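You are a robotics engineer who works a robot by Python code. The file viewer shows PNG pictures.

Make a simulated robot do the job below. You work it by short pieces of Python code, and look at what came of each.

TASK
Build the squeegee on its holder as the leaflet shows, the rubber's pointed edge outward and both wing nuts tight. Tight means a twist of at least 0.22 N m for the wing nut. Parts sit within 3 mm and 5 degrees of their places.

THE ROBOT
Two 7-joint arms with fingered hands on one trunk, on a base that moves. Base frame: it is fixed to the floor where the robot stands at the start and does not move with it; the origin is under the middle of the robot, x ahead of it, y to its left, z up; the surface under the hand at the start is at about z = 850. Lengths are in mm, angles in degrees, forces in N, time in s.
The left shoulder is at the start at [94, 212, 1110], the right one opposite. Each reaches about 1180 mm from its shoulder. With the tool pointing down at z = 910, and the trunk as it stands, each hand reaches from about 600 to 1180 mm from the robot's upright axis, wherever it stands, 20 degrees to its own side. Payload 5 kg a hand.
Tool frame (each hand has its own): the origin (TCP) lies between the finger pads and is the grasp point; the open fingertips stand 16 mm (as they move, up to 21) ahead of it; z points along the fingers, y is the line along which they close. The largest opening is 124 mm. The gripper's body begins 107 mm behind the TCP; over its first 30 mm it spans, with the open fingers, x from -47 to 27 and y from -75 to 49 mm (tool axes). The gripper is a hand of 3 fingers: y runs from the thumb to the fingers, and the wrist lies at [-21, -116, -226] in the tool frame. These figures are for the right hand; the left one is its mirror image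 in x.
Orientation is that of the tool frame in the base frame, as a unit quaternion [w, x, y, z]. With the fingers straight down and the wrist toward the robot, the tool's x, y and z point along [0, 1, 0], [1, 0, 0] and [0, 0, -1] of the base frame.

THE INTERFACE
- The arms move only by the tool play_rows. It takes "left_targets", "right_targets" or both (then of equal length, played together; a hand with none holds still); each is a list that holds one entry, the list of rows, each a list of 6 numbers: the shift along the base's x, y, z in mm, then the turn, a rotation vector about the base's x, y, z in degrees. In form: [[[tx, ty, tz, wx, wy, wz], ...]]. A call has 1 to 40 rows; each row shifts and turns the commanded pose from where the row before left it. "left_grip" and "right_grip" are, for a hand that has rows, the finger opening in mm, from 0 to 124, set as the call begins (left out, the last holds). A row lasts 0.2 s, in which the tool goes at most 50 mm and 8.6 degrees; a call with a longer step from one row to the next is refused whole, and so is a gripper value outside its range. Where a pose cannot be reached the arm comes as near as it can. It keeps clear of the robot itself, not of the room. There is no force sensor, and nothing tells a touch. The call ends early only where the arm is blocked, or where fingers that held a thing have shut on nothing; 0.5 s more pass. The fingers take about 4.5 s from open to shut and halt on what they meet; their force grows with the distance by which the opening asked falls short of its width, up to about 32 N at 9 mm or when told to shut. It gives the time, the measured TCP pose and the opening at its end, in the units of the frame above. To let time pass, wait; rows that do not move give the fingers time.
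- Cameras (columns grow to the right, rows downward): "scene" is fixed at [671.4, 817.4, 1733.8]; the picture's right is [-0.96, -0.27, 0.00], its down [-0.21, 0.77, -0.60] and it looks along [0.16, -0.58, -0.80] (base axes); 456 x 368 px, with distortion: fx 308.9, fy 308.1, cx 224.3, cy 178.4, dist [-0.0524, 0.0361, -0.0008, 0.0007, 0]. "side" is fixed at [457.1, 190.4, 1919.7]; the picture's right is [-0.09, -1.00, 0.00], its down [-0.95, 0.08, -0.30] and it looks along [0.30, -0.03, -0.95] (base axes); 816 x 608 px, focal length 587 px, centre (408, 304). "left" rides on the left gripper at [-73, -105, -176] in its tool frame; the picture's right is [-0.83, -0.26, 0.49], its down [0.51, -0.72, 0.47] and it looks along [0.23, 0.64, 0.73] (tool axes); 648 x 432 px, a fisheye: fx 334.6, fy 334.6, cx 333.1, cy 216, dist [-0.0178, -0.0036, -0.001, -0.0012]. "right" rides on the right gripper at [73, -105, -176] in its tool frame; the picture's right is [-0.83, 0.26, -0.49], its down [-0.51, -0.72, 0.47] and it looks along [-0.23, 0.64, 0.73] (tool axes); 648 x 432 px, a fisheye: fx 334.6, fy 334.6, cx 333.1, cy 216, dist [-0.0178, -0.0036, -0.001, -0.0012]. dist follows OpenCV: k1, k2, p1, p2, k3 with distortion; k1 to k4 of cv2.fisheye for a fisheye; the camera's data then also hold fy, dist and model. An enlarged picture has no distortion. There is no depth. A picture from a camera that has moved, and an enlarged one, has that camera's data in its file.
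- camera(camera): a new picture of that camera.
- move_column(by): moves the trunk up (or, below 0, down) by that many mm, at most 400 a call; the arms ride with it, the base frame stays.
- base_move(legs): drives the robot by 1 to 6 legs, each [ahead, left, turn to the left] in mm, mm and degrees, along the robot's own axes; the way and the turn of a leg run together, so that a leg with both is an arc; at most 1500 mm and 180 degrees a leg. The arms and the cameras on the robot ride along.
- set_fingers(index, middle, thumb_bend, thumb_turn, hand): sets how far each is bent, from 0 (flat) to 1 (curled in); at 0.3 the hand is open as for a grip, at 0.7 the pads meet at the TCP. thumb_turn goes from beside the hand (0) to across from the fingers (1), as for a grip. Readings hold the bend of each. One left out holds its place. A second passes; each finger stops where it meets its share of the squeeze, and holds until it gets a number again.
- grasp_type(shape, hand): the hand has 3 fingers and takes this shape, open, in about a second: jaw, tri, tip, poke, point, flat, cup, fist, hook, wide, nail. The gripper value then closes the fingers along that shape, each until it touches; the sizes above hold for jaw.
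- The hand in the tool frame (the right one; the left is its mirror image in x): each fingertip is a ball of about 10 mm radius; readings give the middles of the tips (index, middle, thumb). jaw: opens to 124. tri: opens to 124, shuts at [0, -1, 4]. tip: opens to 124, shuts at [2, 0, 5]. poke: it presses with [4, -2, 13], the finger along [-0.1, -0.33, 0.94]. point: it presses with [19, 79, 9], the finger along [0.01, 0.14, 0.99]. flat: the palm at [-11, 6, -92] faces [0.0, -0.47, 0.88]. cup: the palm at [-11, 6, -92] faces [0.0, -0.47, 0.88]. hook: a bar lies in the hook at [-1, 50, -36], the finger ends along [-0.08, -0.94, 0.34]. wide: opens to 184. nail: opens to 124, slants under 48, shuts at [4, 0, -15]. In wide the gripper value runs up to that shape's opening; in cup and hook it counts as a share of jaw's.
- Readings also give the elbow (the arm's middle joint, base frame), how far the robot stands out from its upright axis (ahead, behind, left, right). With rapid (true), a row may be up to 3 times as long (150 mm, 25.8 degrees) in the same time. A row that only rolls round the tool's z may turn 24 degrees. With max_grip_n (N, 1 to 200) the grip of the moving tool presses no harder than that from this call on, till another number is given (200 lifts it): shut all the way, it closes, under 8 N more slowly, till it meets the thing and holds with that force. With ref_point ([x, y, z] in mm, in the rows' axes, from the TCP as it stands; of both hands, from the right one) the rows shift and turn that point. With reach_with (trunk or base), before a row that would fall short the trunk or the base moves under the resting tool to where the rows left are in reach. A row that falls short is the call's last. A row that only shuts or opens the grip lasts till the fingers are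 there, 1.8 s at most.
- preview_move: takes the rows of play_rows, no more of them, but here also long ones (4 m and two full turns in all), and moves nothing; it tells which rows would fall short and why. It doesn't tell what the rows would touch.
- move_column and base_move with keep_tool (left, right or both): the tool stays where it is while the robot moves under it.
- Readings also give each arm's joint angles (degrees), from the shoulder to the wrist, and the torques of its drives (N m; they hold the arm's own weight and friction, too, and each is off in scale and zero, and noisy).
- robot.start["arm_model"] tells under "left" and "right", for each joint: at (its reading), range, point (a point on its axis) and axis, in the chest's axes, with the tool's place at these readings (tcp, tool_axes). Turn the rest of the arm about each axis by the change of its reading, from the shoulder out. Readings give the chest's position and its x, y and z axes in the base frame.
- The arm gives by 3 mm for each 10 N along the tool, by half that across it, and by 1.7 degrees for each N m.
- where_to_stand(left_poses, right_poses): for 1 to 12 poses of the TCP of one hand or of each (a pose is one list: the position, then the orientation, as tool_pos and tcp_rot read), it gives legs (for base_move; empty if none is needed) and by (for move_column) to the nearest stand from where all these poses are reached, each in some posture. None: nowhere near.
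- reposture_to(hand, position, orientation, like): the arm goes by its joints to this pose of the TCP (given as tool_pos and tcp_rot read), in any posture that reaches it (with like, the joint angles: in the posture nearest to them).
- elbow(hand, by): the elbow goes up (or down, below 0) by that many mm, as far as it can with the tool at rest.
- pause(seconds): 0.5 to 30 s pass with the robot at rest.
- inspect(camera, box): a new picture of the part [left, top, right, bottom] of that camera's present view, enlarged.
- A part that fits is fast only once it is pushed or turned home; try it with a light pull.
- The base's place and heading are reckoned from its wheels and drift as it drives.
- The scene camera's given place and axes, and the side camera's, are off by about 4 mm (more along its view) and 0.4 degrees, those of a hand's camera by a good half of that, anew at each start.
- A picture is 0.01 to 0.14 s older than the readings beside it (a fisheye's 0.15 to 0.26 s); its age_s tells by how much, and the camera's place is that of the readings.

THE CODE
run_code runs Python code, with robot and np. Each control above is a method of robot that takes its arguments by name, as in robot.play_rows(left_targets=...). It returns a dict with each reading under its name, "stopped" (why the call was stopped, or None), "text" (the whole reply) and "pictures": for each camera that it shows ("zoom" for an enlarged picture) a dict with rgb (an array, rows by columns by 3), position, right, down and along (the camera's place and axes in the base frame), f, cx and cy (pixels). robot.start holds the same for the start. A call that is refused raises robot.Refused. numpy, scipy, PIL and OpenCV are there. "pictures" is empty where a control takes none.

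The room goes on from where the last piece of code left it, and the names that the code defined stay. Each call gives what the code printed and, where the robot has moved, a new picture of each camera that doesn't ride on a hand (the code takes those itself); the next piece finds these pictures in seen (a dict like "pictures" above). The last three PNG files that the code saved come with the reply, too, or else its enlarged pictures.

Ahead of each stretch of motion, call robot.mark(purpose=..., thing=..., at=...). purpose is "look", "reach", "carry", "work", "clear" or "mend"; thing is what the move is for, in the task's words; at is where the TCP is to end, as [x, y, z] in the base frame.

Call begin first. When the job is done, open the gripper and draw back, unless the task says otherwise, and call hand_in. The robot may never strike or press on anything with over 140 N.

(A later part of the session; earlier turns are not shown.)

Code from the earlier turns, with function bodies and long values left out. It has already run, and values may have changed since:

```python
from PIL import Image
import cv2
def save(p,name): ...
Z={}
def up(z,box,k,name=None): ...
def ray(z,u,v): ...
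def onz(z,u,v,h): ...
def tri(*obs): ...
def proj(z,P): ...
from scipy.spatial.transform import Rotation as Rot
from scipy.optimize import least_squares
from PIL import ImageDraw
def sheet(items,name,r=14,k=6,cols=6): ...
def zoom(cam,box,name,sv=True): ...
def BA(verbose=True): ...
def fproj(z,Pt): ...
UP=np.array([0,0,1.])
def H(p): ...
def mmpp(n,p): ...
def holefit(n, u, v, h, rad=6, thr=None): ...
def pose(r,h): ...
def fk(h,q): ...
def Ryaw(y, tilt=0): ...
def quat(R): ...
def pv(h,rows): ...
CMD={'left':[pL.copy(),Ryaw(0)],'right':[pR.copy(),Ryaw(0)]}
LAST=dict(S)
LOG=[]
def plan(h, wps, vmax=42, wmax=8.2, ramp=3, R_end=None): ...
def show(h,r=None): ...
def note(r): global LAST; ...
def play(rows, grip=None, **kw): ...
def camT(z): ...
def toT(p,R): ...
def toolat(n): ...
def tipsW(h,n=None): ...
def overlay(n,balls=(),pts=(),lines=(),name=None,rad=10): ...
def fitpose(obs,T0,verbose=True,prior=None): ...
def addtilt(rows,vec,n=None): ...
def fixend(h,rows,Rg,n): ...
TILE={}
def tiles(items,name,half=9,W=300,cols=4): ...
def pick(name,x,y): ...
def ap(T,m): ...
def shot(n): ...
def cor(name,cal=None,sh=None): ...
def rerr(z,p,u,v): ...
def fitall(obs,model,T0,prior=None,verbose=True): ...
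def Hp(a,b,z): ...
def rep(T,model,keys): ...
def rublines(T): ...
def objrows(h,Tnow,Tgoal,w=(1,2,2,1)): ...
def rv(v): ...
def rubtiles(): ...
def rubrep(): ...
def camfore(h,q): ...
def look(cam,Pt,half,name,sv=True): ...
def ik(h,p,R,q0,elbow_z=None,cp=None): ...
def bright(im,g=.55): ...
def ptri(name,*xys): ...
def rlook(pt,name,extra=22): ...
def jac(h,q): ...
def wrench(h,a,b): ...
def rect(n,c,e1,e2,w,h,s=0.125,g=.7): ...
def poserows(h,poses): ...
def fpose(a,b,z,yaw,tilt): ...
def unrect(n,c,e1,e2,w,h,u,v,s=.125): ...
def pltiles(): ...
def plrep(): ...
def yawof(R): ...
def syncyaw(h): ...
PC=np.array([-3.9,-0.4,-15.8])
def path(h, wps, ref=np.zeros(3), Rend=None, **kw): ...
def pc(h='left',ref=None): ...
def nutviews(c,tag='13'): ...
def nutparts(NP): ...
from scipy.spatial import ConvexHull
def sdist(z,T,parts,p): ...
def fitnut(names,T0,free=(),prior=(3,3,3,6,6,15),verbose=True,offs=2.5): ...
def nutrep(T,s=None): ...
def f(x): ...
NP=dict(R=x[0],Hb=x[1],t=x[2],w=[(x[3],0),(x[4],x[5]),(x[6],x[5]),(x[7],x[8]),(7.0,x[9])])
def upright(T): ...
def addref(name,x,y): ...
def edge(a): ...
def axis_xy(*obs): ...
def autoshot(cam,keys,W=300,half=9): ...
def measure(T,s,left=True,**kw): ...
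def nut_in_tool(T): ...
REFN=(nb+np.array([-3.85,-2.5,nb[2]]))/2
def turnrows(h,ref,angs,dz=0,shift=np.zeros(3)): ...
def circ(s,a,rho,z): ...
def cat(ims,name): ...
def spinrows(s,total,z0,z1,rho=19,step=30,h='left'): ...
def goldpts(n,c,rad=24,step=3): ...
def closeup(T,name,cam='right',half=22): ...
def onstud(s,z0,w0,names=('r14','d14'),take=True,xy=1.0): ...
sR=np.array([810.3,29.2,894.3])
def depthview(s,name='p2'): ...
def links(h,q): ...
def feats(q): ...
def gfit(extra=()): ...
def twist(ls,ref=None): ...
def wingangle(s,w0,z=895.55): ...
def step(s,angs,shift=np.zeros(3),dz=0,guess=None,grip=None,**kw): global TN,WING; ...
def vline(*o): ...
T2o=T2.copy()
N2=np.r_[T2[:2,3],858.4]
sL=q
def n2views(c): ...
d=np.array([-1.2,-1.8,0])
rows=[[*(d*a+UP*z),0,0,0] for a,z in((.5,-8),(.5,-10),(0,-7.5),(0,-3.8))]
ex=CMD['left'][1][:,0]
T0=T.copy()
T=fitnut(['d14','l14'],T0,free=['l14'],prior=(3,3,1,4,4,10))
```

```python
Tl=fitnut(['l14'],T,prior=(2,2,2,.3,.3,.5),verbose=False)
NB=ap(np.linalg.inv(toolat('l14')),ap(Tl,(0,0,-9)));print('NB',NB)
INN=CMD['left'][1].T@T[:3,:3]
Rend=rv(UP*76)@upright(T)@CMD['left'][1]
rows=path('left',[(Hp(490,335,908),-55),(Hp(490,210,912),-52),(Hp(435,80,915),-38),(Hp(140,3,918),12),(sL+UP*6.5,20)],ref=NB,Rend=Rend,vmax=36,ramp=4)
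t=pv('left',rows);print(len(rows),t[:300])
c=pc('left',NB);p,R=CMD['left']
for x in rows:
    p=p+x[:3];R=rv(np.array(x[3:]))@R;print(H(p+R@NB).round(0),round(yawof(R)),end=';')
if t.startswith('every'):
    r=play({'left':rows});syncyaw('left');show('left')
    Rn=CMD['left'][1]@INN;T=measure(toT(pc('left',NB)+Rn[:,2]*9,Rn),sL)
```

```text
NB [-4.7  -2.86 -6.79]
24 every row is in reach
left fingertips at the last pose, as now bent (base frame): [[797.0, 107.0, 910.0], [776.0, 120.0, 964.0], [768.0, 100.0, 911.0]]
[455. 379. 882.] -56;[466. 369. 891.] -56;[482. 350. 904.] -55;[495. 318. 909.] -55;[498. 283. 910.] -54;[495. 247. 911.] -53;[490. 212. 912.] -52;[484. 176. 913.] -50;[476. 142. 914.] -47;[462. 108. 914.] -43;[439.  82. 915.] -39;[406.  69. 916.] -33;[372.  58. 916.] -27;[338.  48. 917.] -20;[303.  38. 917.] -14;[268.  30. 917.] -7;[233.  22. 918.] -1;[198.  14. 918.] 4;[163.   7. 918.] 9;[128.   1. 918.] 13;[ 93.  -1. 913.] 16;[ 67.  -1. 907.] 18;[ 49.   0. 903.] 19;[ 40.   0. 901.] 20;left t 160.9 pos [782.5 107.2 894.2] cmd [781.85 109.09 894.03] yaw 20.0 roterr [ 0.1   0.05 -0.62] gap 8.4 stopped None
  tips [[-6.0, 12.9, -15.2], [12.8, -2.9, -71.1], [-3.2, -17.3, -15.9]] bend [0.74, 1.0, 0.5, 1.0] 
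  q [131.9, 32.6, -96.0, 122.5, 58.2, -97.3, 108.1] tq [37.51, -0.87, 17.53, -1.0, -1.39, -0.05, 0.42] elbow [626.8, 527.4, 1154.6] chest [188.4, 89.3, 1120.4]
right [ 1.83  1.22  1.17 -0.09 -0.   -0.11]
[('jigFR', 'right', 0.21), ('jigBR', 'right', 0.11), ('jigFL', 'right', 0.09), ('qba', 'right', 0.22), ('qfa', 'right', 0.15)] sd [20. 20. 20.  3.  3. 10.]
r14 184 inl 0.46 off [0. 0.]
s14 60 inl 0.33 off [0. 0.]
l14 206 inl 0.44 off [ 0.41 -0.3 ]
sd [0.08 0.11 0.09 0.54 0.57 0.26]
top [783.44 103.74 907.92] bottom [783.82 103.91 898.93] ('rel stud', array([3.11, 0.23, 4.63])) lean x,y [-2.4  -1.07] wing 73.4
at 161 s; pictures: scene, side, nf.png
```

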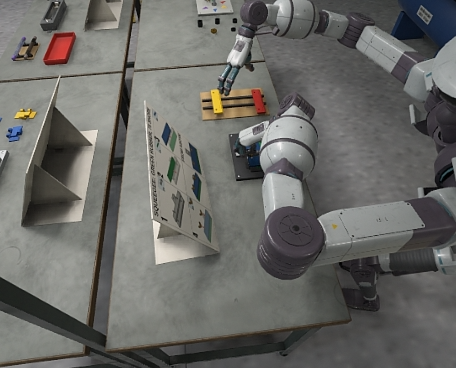

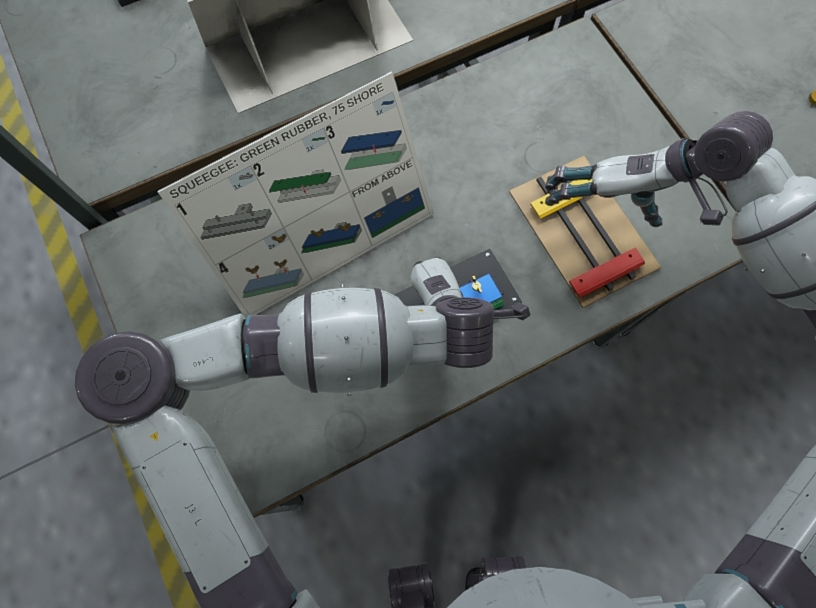

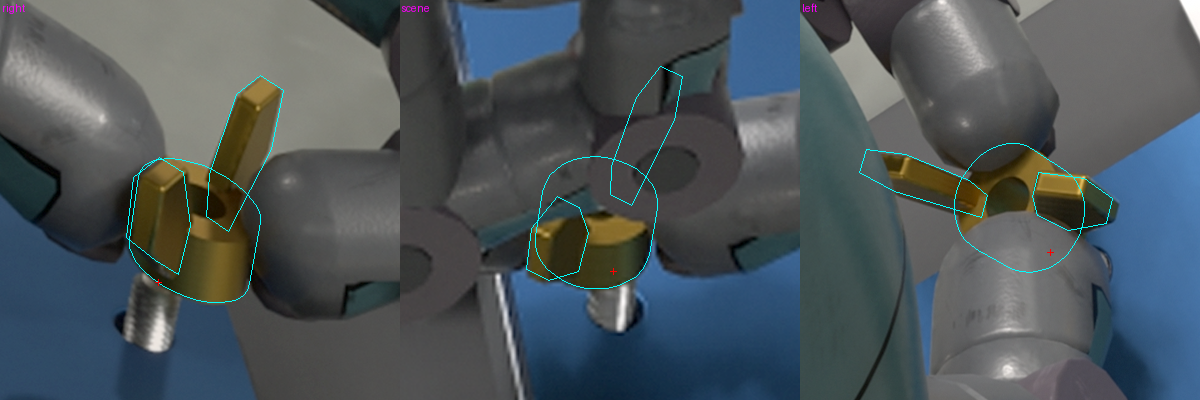

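```python
Tg=toT(sL+UP*(9+1.2),upright(T)@T[:3,:3])
rows=objrows('left',T,Tg,w=(1,2,1))
r=play({'left':rows});syncyaw('left');show('left')
T=measure(Tg,sL);print(nut_in_tool(T));T=fitnut(['r14','s14','l14'],T,free=['l14'],verbose=False);nutrep(T,sL)
print(LAST["left joints allow a turn about the tool's z of"])
```

```text
shift [-3.31 -0.32 -3.44] turn [-1.07  2.4  -0.  ]
left t 161.8 pos [779.8 107.7 890.9] cmd [778.54 108.77 890.6 ] yaw 20.0 roterr [ 0.04  0.25 -0.37] gap 8.4 stopped None
  tips [[-6.0, 12.9, -15.2], [12.8, -2.9, -71.1], [-3.2, -17.3, -15.9]] bend [0.74, 1.0, 0.5, 1.0] 
  q [131.1, 33.0, -95.2, 121.7, 60.3, -96.6, 107.4] tq [38.37, -0.51, 17.86, -0.74, -1.38, 0.02, 0.25] elbow [625.7, 530.4, 1152.4] chest [188.7, 89.0, 1120.3]
right [ 1.25 -1.79  0.73 -0.04 -0.   -0.1 ]
[('jigFR', 'right', 0.23), ('jigBR', 'right', 0.09), ('jigFL', 'right', 0.1), ('qba', 'right', 0.18), ('qfa', 'right', 0.18)] sd [20. 20. 20.  3.  3. 10.]
r14 180 inl 0.37 off [0. 0.]
s14 61 inl 0.43 off [0. 0.]
l14 207 inl 0.2 off [ 0.64 -1.38]
sd [0.07 0.11 0.09 0.58 0.61 0.33]
top [781.37 105.16 903.7 ] bottom [781.98 105.12 894.72] ('rel stud', array([1.27, 1.45, 0.42])) lean x,y [-3.88  0.27] wing 72.4
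[-4.47  0.45 -7.9 ]
top [781.4  105.26 903.65] bottom [782.05 105.32 894.68] ('rel stud', array([1.34, 1.64, 0.38])) lean x,y [-4.14 -0.37] wing 72.5
[260.0, -70.0]
at 162 s; pictures: scene, side, nf.png
```

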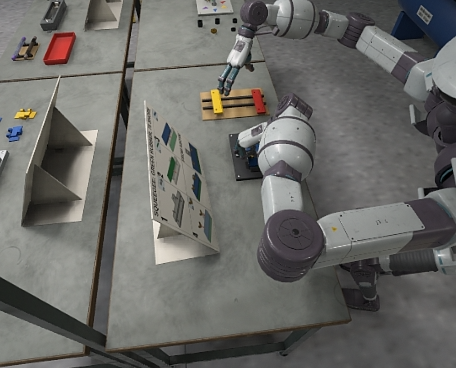

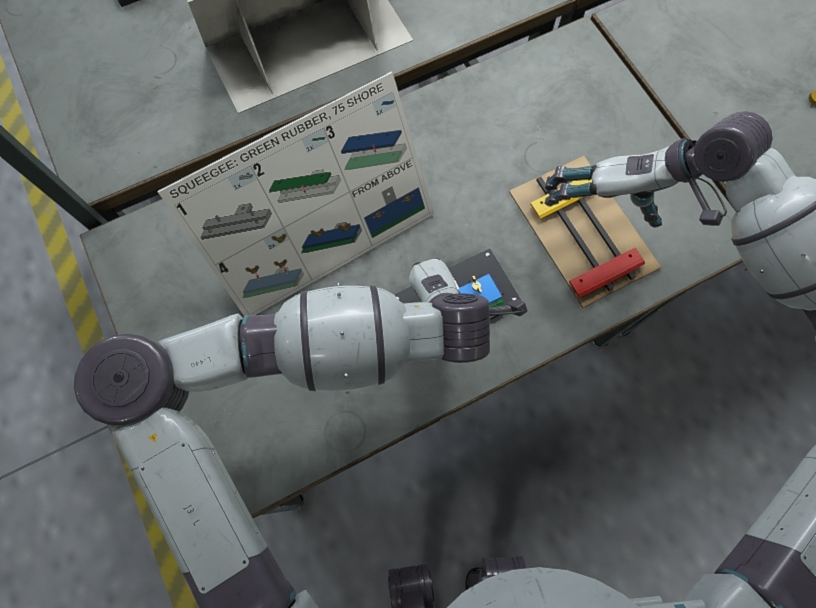

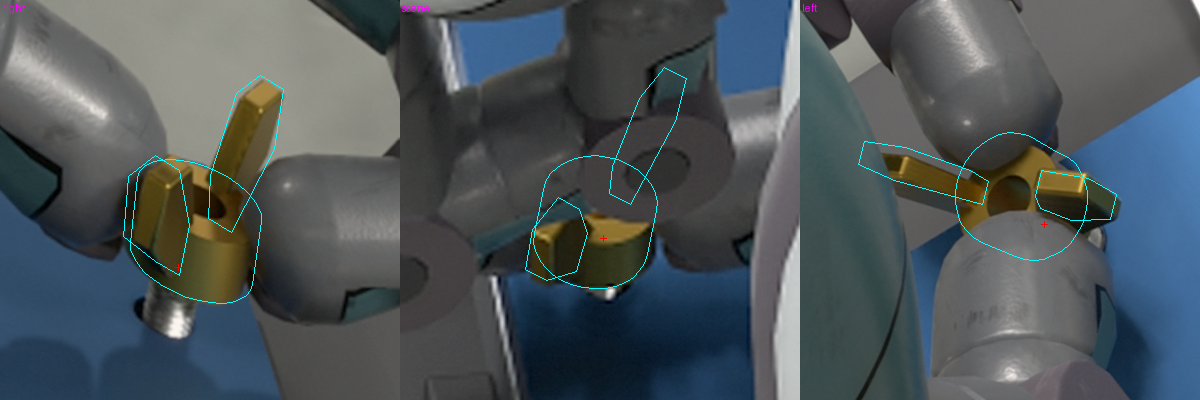

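```python
GT=[0.3]
def goldpts(n,c,rad=24,step=3):
    a=cv2.GaussianBlur(np.asarray(Z[n]['rgb']).astype(np.float32),(0,0),0.9);y=(a[...,0]+a[...,1])/2
    m=((y-a[...,2]>GT[0]*y+2.5)&(a[...,0]>a[...,1]*0.68)).astype(np.uint8)
    m=cv2.morphologyEx(m,cv2.MORPH_OPEN,np.ones((3,3),np.uint8))
    cs,_=cv2.findContours(m,cv2.RETR_EXTERNAL,cv2.CHAIN_APPROX_NONE);cs=[k[:,0] for k in cs if len(k)>30]
    if not cs:return np.zeros((0,2))
    p=np.concatenate(cs)[::step].astype(float)
    return p[np.linalg.norm(p-proj(cor(n),c),axis=1)*mmpp(n,c)<rad*1.25]
for g in(.17,.25,.32):
    GT[0]=g
    for names in(['r14'],['r14','s14'],['r14','s14','l14']):
        Tq=fitnut(names,Tg,free=['l14'],prior=(2,2,1,4,4,10),verbose=False);print(g,names,end=' ');nutrep(Tq,sL)
GT[0]=.25
ims=[]
for n in('r14','s14','l14'):
    im=bright(overlay(n),.75);d=ImageDraw.Draw(im)
    for u,v in goldpts(n,Tg[:3,3]):d.point((u,v),fill=(255,0,0))
    ims.append(im)
cat(ims,'a')
Tq=fitnut(['r14','s14','l14'],Tg,free=['l14'],prior=(2,2,1,4,4,10))
```

```text
0.17 ['r14'] top [781.59 103.51 904.8 ] bottom [782.51 104.48 895.9 ] ('rel stud', array([1.8 , 0.81, 1.6 ])) lean x,y [-5.85 -6.17] wing 73.3
0.17 ['r14', 's14'] top [781.35 105.17 903.72] bottom [782.02 105.04 894.75] ('rel stud', array([1.3 , 1.36, 0.45])) lean x,y [-4.26  0.82] wing 72.0
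0.17 ['r14', 's14', 'l14'] top [781.37 105.15 903.71] bottom [781.96 105.11 894.73] ('rel stud', array([1.25, 1.43, 0.43])) lean x,y [-3.75  0.29] wing 72.4
0.25 ['r14'] top [781.67 103.22 905.01] bottom [781.36 102.88 896.02] ('rel stud', array([ 0.65, -0.79,  1.72])) lean x,y [2.   2.12] wing 76.6
0.25 ['r14', 's14'] top [781.52 105.03 903.8 ] bottom [781.18 104.93 894.8 ] ('rel stud', array([0.47, 1.25, 0.5 ])) lean x,y [2.2  0.63] wing 76.2
0.25 ['r14', 's14', 'l14'] top [781.47 105.19 903.77] bottom [782.01 105.04 894.78] ('rel stud', array([1.3 , 1.36, 0.48])) lean x,y [-3.45  0.99] wing 72.7
0.32 ['r14'] top [781.83 103.56 904.77] bottom [781.39 103.25 895.79] ('rel stud', array([ 0.68, -0.42,  1.49])) lean x,y [2.8  1.93] wing 77.9
0.32 ['r14', 's14'] top [781.71 104.9  903.9 ] bottom [781.24 104.74 894.92] ('rel stud', array([0.53, 1.06, 0.62])) lean x,y [3.   1.03] wing 77.6
0.32 ['r14', 's14', 'l14'] top [781.46 104.87 903.92] bottom [781.26 104.64 894.93] ('rel stud', array([0.55, 0.96, 0.63])) lean x,y [1.29 1.49] wing 75.4
r14 172 inl 0.38 off [0. 0.]
s14 60 inl 0.33 off [0. 0.]
l14 203 inl 0.22 off [ 0.69 -1.5 ]
sd [0.08 0.12 0.09 0.61 0.7  0.38]
at 162 s; pictures: a.png, nf.png
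```

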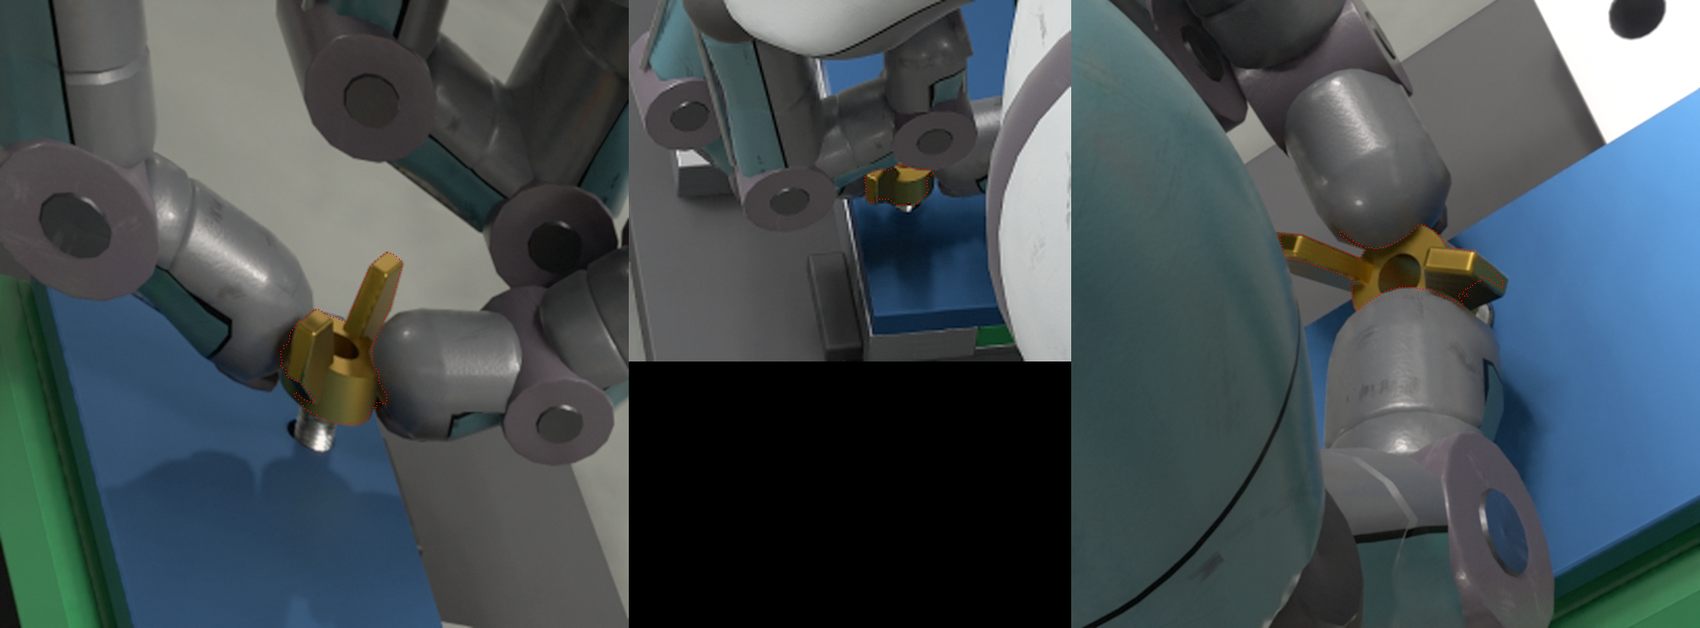

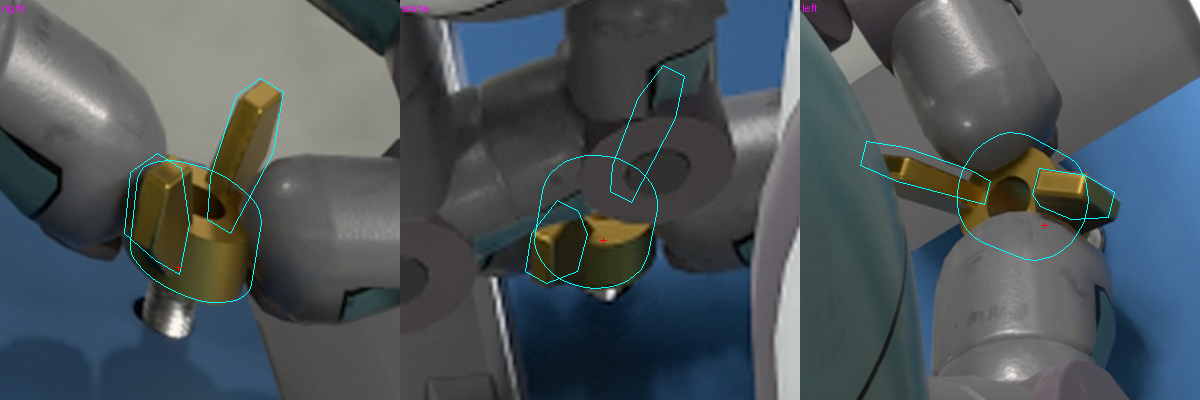

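```python
c=sL+UP*12
look('right',c,24,'rq',0);look('left',c,26,'lq',0);look('scene',c,28,'sq',0)
def bigs(names,c,T=None,half=20,W=560,name='bg',offs={}):
    ims=[];L=[]
    for n in names:
        z=cor(n);u,v=proj(z,c);k=W/2/(half/mmpp(n,c));M=np.array([[k,0,W/2-k*u],[0,k,W/2-k*v]])
        im=bright(Image.fromarray(cv2.warpAffine(np.asarray(Z[n]['rgb']).astype(np.uint8),M,(W,W),flags=cv2.INTER_CUBIC)),.75);dr=ImageDraw.Draw(im)
        if T is not None:
            Tn=T.copy();Tn[:3,3]+=offs.get(n,0)
            for vv in nutparts(NP):
                q=proj(z,vv@Tn[:3,:3].T+Tn[:3,3]);h=ConvexHull(q).vertices;dr.line([tuple(q[i]*k+M[:,2]) for i in list(h)+[h[0]]],fill=(0,255,255))
            t=np.linspace(0,2*np.pi,40)
            for rr in(3.1,7.5):
                q=proj(z,np.c_[rr*np.cos(t),rr*np.sin(t),0*t]@Tn[:3,:3].T+Tn[:3,3]);dr.line([tuple(x*k+M[:,2]) for x in q],fill=(255,0,255))
            for zz in(0,-7.75):
                q=proj(z,sL+np.c_[3*np.cos(t),3*np.sin(t),0*t+zz]);dr.line([tuple(x*k+M[:,2]) for x in q],fill=(255,0,0))
        ims.append(im);L.append(('x',n,M))
    cat(ims,name);TILE[name]=(L,W,len(names))
GT[0]=.3;Tq=fitnut(['r14','s14'],Tg,prior=(2,2,1,4,4,10),verbose=False);nutrep(Tq,sL)
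bigs(['rq','sq','lq'],c,None,name='b0');bigs(['rq','sq','lq'],c,Tq,name='b1')
```

```text
top [781.68 104.91 903.89] bottom [781.21 104.76 894.9 ] ('rel stud', array([0.5 , 1.08, 0.6 ])) lean x,y [3.01 0.98] wing 77.3
at 162 s; pictures: nf.png, b0.png, b1.png
```

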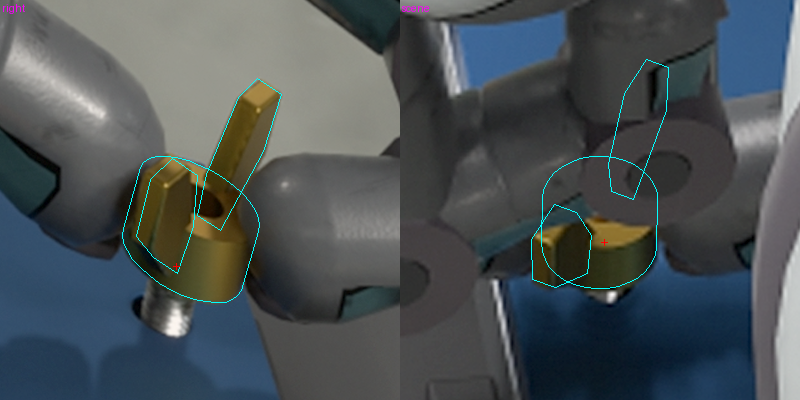

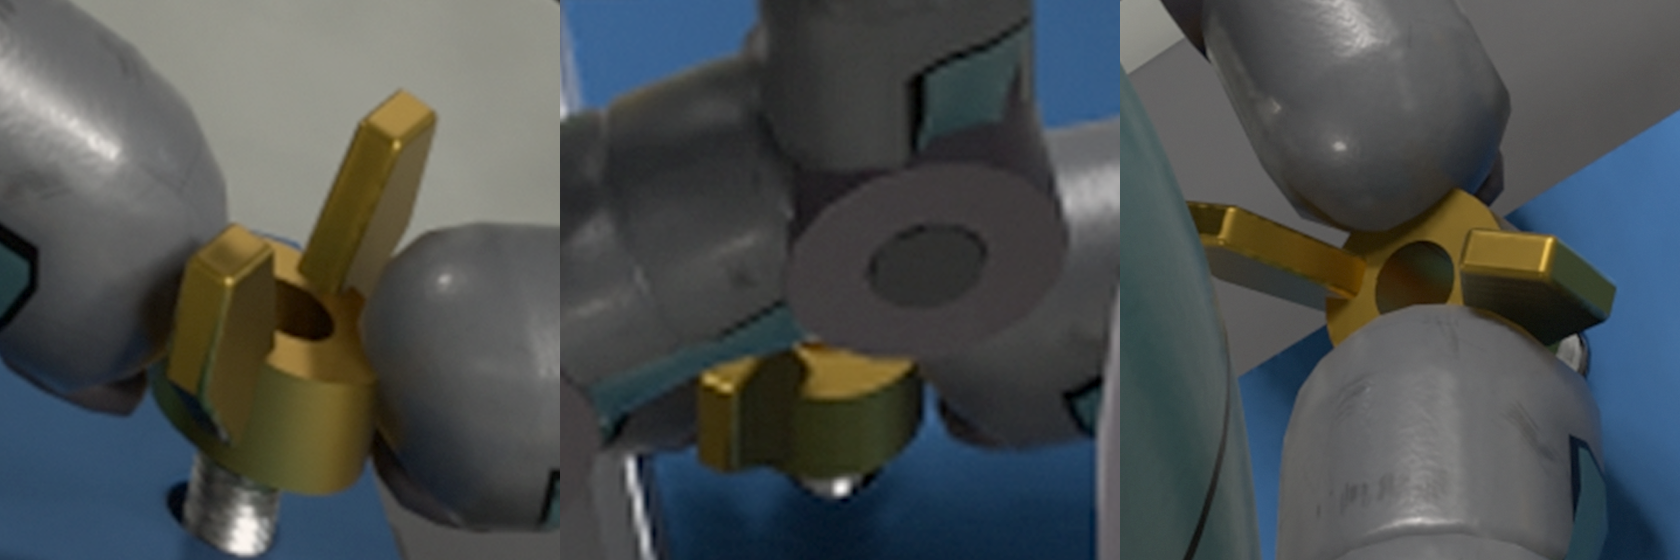

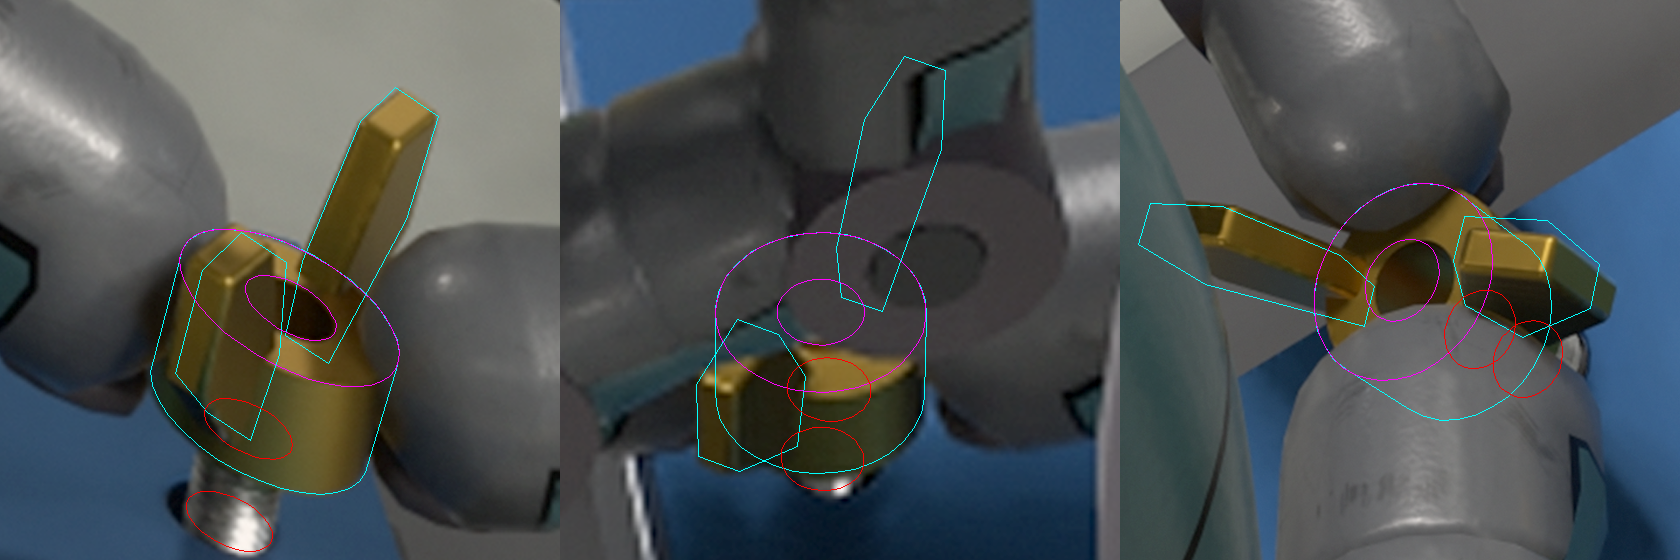

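```python
def manfit(name,pts,sil,T0,free=('lq',)):
    pts=[(np.array(m,float),pick(name,*xy)) for m,xy in pts];sil=[pick(name,*xy) for xy in sil];boss=nutparts(NP)[:1]
    def mk(x): return toT(T0[:3,3]+x[:3],rv(x[3:6])@T0[:3,:3])
    def res(x):
        T=mk(x);r=[]
        for m,(_,n,u,v) in pts:
            k=mmpp(n,T[:3,3]);r+=list((proj(cor(n),ap(T,m))-[u,v])*k+(x[6:8] if n in free else 0))
        for _,n,u,v in sil:
            k=mmpp(n,T[:3,3]);r+=list(sdist(cor(n),T,boss,np.array([[u,v]])-(x[6:8]/k if n in free else 0))*k)
        return np.r_[np.array(r)/.2,x/[3,3,3,6,6,15,3,3]]
    s=least_squares(res,np.zeros(8));print((s.fun[:-8]*.2).round(2),s.x[6:],'sd',np.sqrt(np.diag(np.linalg.inv(s.jac.T@s.jac)))[:6]);return mk(s.x)
print([len(p) for p in nutparts(NP)])
T=manfit('b0',[((13.7,0,9.34),(398,117)),((-13.7,0,9.34),(234,251)),((0,0,0),(290,307)),((-13.7,0,9.34),(1508,250)),((0,0,0),(1414,281)),((10.4,0,9.34),(1222,222)),((17,0,9.34),(717,380)),((16.7,0,1.1),(717,468))],
 [(320,492),(250,478),(200,448),(155,385),(360,470),(830,478),(880,465),(915,430),(921,380),(1327,310),(1485,203)],Tg)
nutrep(T,sL);bigs(['rq','sq','lq'],c,T,name='b1')
```

```text
[64, 10, 10]
[ 0.13 -0.03 -0.2   0.48 -0.16 -0.21  0.03  0.01 -0.18 -0.16  0.34  0.11 -0.06  0.73 -0.13 -0.4   0.11  0.26  0.19 -0.18 -0.28  0.18  0.22  0.01
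 -0.32 -0.2   0.01] [ 0.88 -0.36] sd [0.06 0.11 0.08 0.38 0.47 0.32]
top [781.42 105.1  903.94] bottom [781.15 104.96 894.94] ('rel stud', array([0.44, 1.28, 0.64])) lean x,y [1.7  0.89] wing 75.3
at 162 s; pictures: b1.png
```

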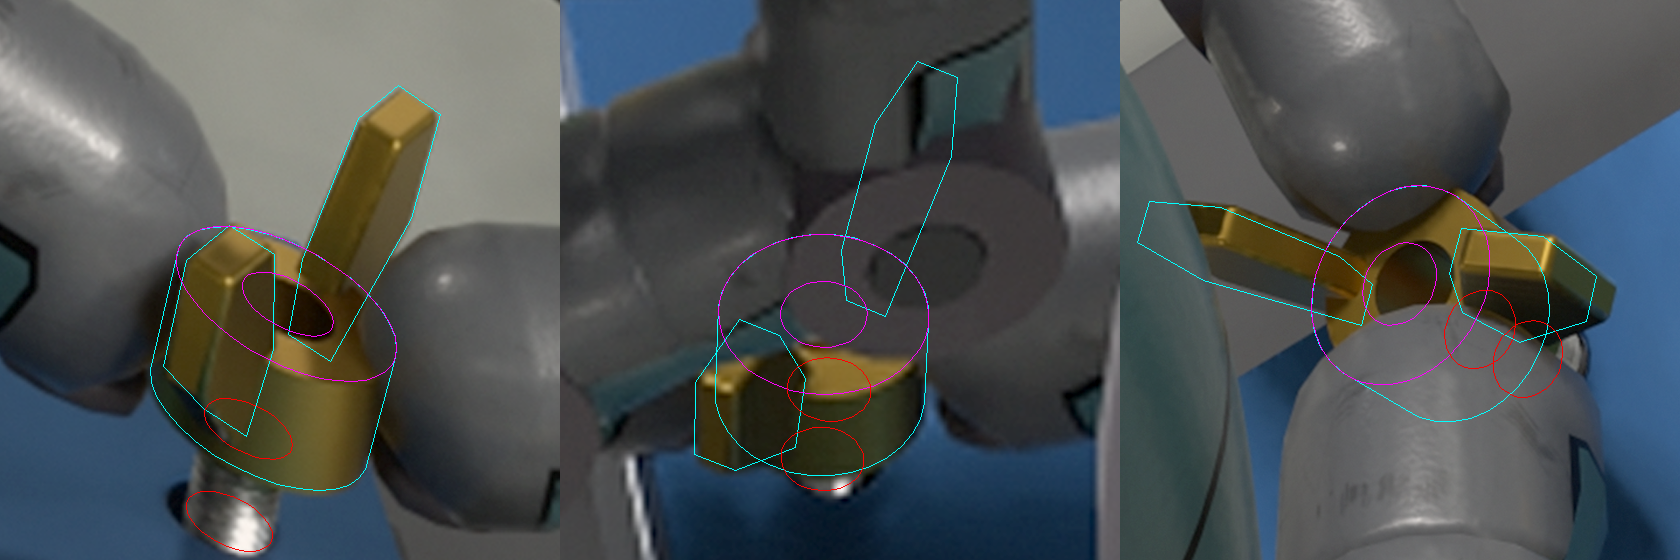

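```python
Ru=rv(Rot.from_matrix(upright(T)).as_rotvec(degrees=True)*.7)
T1=toT(sL+np.array([0,0.1,0.6])+(Ru@T[:3,:3])[:,2]*9,Ru@T[:3,:3])
rows=objrows('left',T,T1,w=(1,))+[[0,0,z,0,0,0] for z in(-.7,-1.3,-1.0)]
r=play({'left':rows});syncyaw('left');show('left')
T1[2,3]-=3;GT[0]=.32
T=measure(T1,sL,prior=(2,2,2,2,2,3))
c=sL+UP*10;look('right',c,24,'rq',0);look('left',c,26,'lq',0);look('scene',c,28,'sq',0)
bigs(['rq','sq','lq'],c,None,name='b0');bigs(['rq','sq','lq'],c,T,name='b1');twist([LAST])
```

```text
shift [-0.35 -1.14 -0.05] turn [ 0.62 -1.19 -0.  ]
left t 162.7 pos [779.3 107.5 888.3] cmd [778.18 107.63 887.54] yaw 20.0 roterr [-0.16  0.03 -0.46] gap 8.0 stopped None
  tips [[-5.8, 11.5, -14.2], [12.8, -2.9, -71.1], [-3.6, -17.0, -16.5]] bend [0.74, 1.0, 0.5, 1.0] 
  q [131.0, 32.8, -95.6, 122.3, 58.8, -97.1, 108.2] tq [37.12, -0.68, 17.05, -1.18, -1.56, -0.12, 0.37] elbow [625.7, 528.2, 1149.7] chest [188.5, 89.3, 1120.3]
right [ 0.93 -1.09  0.64 -0.02  0.02 -0.09]
[('jigFR', 'right', 0.2), ('jigBR', 'right', 0.13), ('jigFL', 'right', 0.07), ('qba', 'right', 0.21), ('qfa', 'right', 0.08)] sd [20. 20. 20.  3.  3. 10.]
r14 154 inl 0.37 off [0. 0.]
s14 59 inl 0.32 off [0. 0.]
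l14 173 inl 0.24 off [-0.72 -0.01]
sd [0.09 0.11 0.1  0.71 0.74 0.51]
top [781.3  103.74 900.93] bottom [780.98 103.57 891.94] ('rel stud', array([ 0.27, -0.11, -2.36])) lean x,y [2.02 1.06] wing 80.1
t 162.7 force by hand [ 1.6  0.4 -1.6] clockwise twist -0.05 +- 0.08
at 163 s; pictures: scene, side, nf.png, b0.png, b1.png
```

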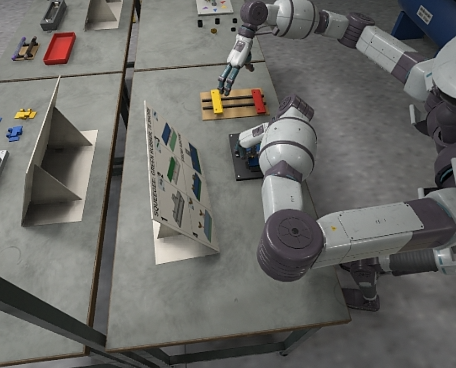

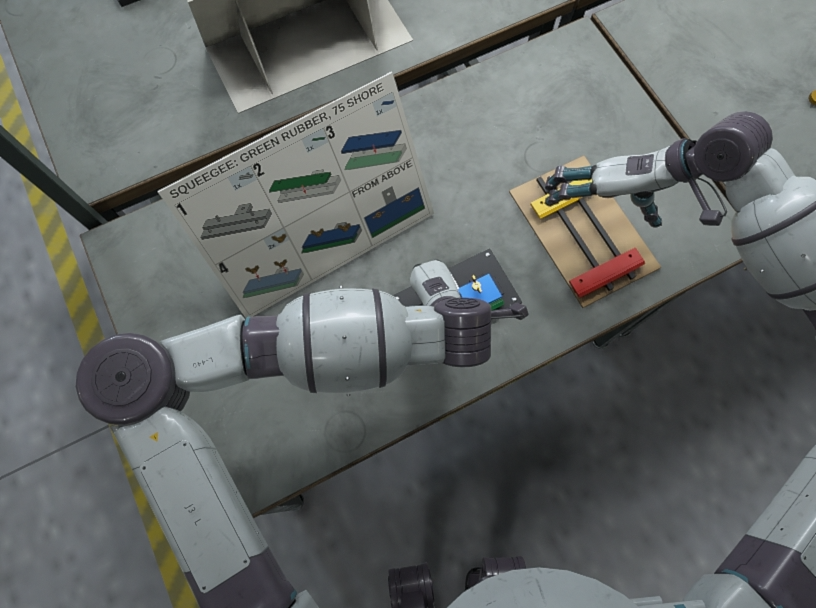

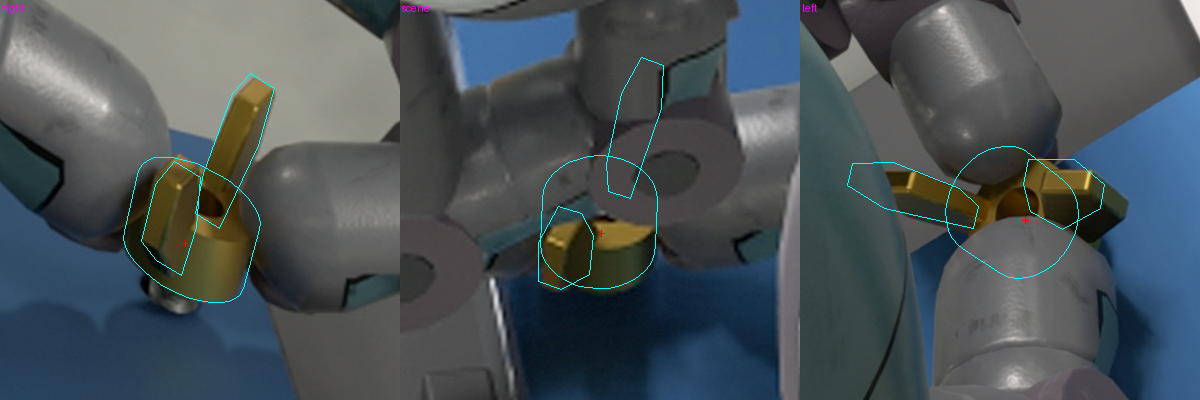

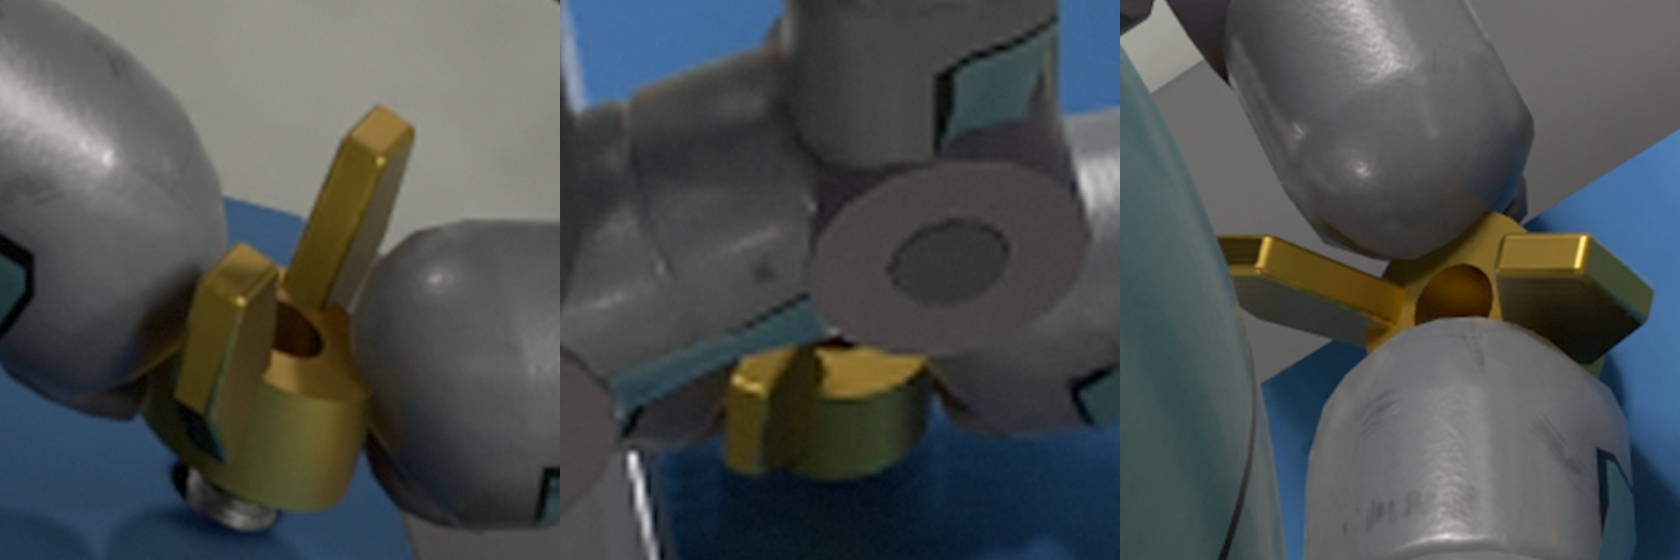

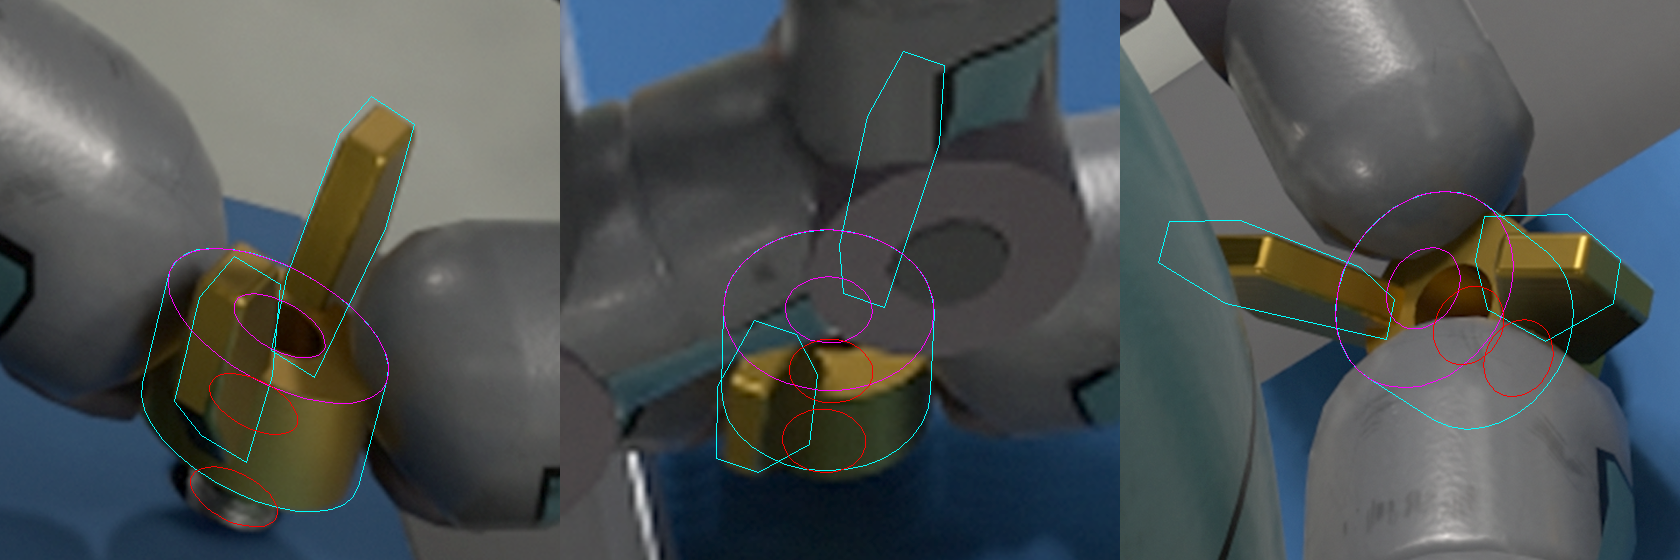

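```python
T=manfit('b0',[((13.7,0,9.34),(379,132)),((-13.7,0,9.34),(242,271)),((0,0,0),(281,325)),((-13.7,0,9.34),(1544,254)),((0,0,0),(1453,303)),((10.4,0,9.34),(1262,255)),((17,0,9.34),(745,383)),((16.7,0,1.1),(743,472))],
 [(310,510),(250,499),(185,457),(145,405),(352,485),(845,480),(895,462),(922,425),(1368,335),(1518,222)],T)
nutrep(T,sL)
for l in LOG:
    if l.get('left_shape')=='nail' and l['left_finger_gap']<12 and (90<l['time']<100 or l['time']>160):
        p,R=pose(l,'left');t=np.array(l['left_fingertips']);m=(t[0]+t[2])/2
        print(l['time'],round(yawof(R),1),p+R@(m+[0,0,9])-(sR if l['time']<100 else sL),m,'tilt',np.degrees(Ryaw(yawof(R)).T@R[:,2])[:2])
for l in LOG:
    if l.get('left_shape')=='tip' and l['left_finger_gap']<20 and l['time']>120:
        p,R=pose(l,'left');t=np.array(l['left_fingertips']);m=(t[0]+t[2])/2
        print(l['time'],round(yawof(R),1),p+R@m-sR,t[0],t[2],l['left_finger_gap'])
print(pc('left',NB)-sL,REFN)
rows=turnrows('left',NB,[-4]+[-8.3]*25+[-3],-1.8);print(pv('left',rows))
```

```text
[-0.15 -0.32 -0.32  0.76 -0.29 -0.3   0.13 -0.08 -0.1   0.02  0.17  0.03 -0.5   1.05 -0.31 -0.28  0.22  0.28 -0.05 -0.24 -0.03  0.65  0.48 -0.17
 -0.19  0.04] [2.31 0.88] sd [0.07 0.11 0.08 0.38 0.52 0.32]
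top [781.04 103.92 901.08] bottom [780.65 103.63 892.1 ] ('rel stud', array([-0.06, -0.05, -2.2 ])) lean x,y [2.49 1.88] wing 79.6
90.4 14.0 [-1.75 -2.91  5.58] [ -3.85  -3.25 -16.15] tilt [0.84 6.46]
91.1 13.7 [-1.16 -2.35  4.28] [ -3.85  -3.25 -16.15] tilt [2.05 6.68]
92.0 13.7 [-0.96 -2.45 -0.32] [ -3.85  -3.25 -16.15] tilt [2.05 6.68]
94.7 -67.1 [-2.63  0.16  0.17] [ -4.3  -3.2 -15.3] tilt [2.42 7.13]
98.6 165.7 [ 0.25 -0.3   0.47] [ -4.75  -3.65 -15.45] tilt [2.55 6.61]
160.9 19.4 [ 1.19 -1.57  6.42] [ -4.6   -2.2  -15.55] tilt [0.08 0.51]
161.8 19.6 [-1.19 -0.95  3.24] [ -4.6   -2.2  -15.55] tilt [-0.09 -2.32]
162.7 19.5 [-2.35 -1.47  0.41] [ -4.7   -2.75 -15.35] tilt [-0.18 -0.85]
126.0 89.4 [ 1.4  -2.29 29.45] [-3.1 18.7  4.9] [ -0.3 -20.5   3.4] 18.2
127.3 86.0 [0.59 0.78 9.25] [-2.2 15.5  5.4] [ -0.1 -17.2   3.9] 11.7
129.2 36.7 [-0.97 -0.96  9.26] [-2.2 15.5  5.4] [ -1.3 -18.    2.9] 16.7
130.7 1.6 [-0.74 -0.96  9.95] [-3.2 14.5  4.8] [ -0.9 -15.1   2.9] 9.0
132.0 -24.8 [ 0.06  2.03 10.08] [-2.9 15.   4.6] [ -0.6 -16.4   4. ] 10.5
133.3 -51.9 [-1.49  0.18  8.64] [-2.7 15.   5. ] [ -3.  -17.1   4.3] 9.6
134.6 -78.6 [-1.49 -0.56  8.13] [-2.  15.7  6.3] [ -2.8 -17.4   4. ] 9.6
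135.6 -90.3 [-1.36 -1.52  8.11] [-1.7 17.   5.6] [ -3.8 -16.8   4.6] 9.8
136.9 -103.3 [-2.9   0.17  7.45] [-1.9 19.3  5.6] [ -6.3 -17.5   4.1] 12.6
138.3 -116.1 [-2.94 -1.2   7.66] [-3.1 15.6  5.3] [ -7.1 -11.3   3.2] 11.1
139.6 -129.2 [-0.47  0.36  8.67] [-0.9 17.1  5.5] [ -7.7 -13.9   3.4] 10.4
140.9 -142.0 [-0.6  -1.43  8.06] [-1.6 16.1  6.5] [-10.2 -12.1   3.1] 8.8
[-3.52 -1.41  0.07] [-3.28 -2.22 -6.63]
every row is in reach
left fingertips at the last pose, as now bent (base frame): [[764.0, 107.0, 899.0], [773.0, 85.0, 956.0], [792.0, 97.0, 903.0]]
at 163 s; pictures: scene, side
```

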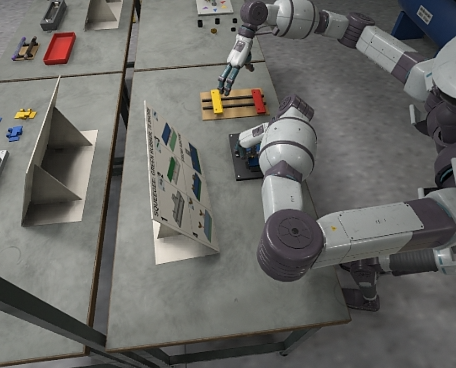

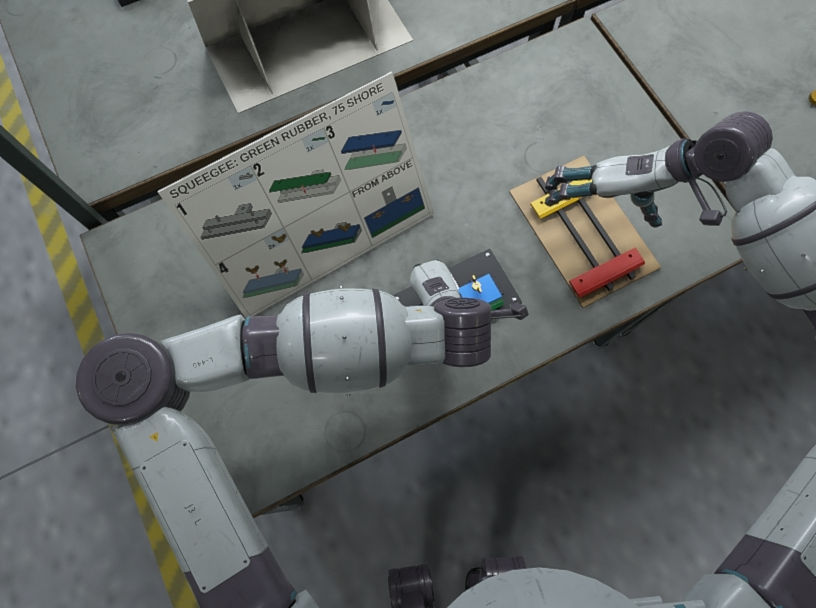

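```python
robot.mark(purpose='work',thing='second wing nut',at=[float(x) for x in CMD['left'][0]])
REFN=np.array([-4.3,-2.6,-6.6])
r=play({'left':turnrows('left',REFN,[-4]+[-8.3]*10+[-4],-1.5,np.array([0.9,0.8,0]))});syncyaw('left');show('left')
T=measure(toT(np.r_[sL[:2],900.],rv(UP*(79.6-88))),sL,prior=(1,1,2,2,2,15));twist([LAST])
```

```text
left t 165.6 pos [784.5 101.2 889.4] cmd [783.07 102.56 886.04] yaw -71.0 roterr [-0.08  0.05 -0.25] gap 7.3 stopped None
  tips [[-5.8, 11.5, -14.2], [12.8, -2.9, -71.1], [-3.6, -17.0, -16.5]] bend [0.74, 1.0, 0.5, 1.0] 
  q [128.3, 44.6, -93.5, 112.7, 94.3, -51.9, -4.2] tq [35.89, -1.78, 17.82, 0.51, 0.35, 0.95, 0.25] elbow [571.2, 610.1, 1131.4] chest [187.8, 90.7, 1123.7]
right [ 0.81 -1.25  0.66 -0.02  0.04 -0.09]
[('jigFR', 'right', 0.16), ('jigBR', 'right', 0.12), ('jigFL', 'right', 0.06), ('qba', 'right', 0.19), ('qfa', 'right', 0.08)] sd [20. 20. 20.  3.  3. 10.]
r14 111 inl 0.65 off [0. 0.]
d14 225 inl 0.25 off [0. 0.]
l14 181 inl 0.35 off [ 0.33 -2.04]
sd [0.08 0.12 0.15 0.84 0.55 0.46]
top [780.7  104.   899.33] bottom [780.46 104.12 890.33] ('rel stud', array([-0.25,  0.44, -3.97])) lean x,y [ 1.47 -0.77] wing -0.1
t 165.6 force by hand [-1.1  0.1 -2.2] clockwise twist 0.08 +- 0.09
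at 166 s; pictures: scene, side, nf.png
```

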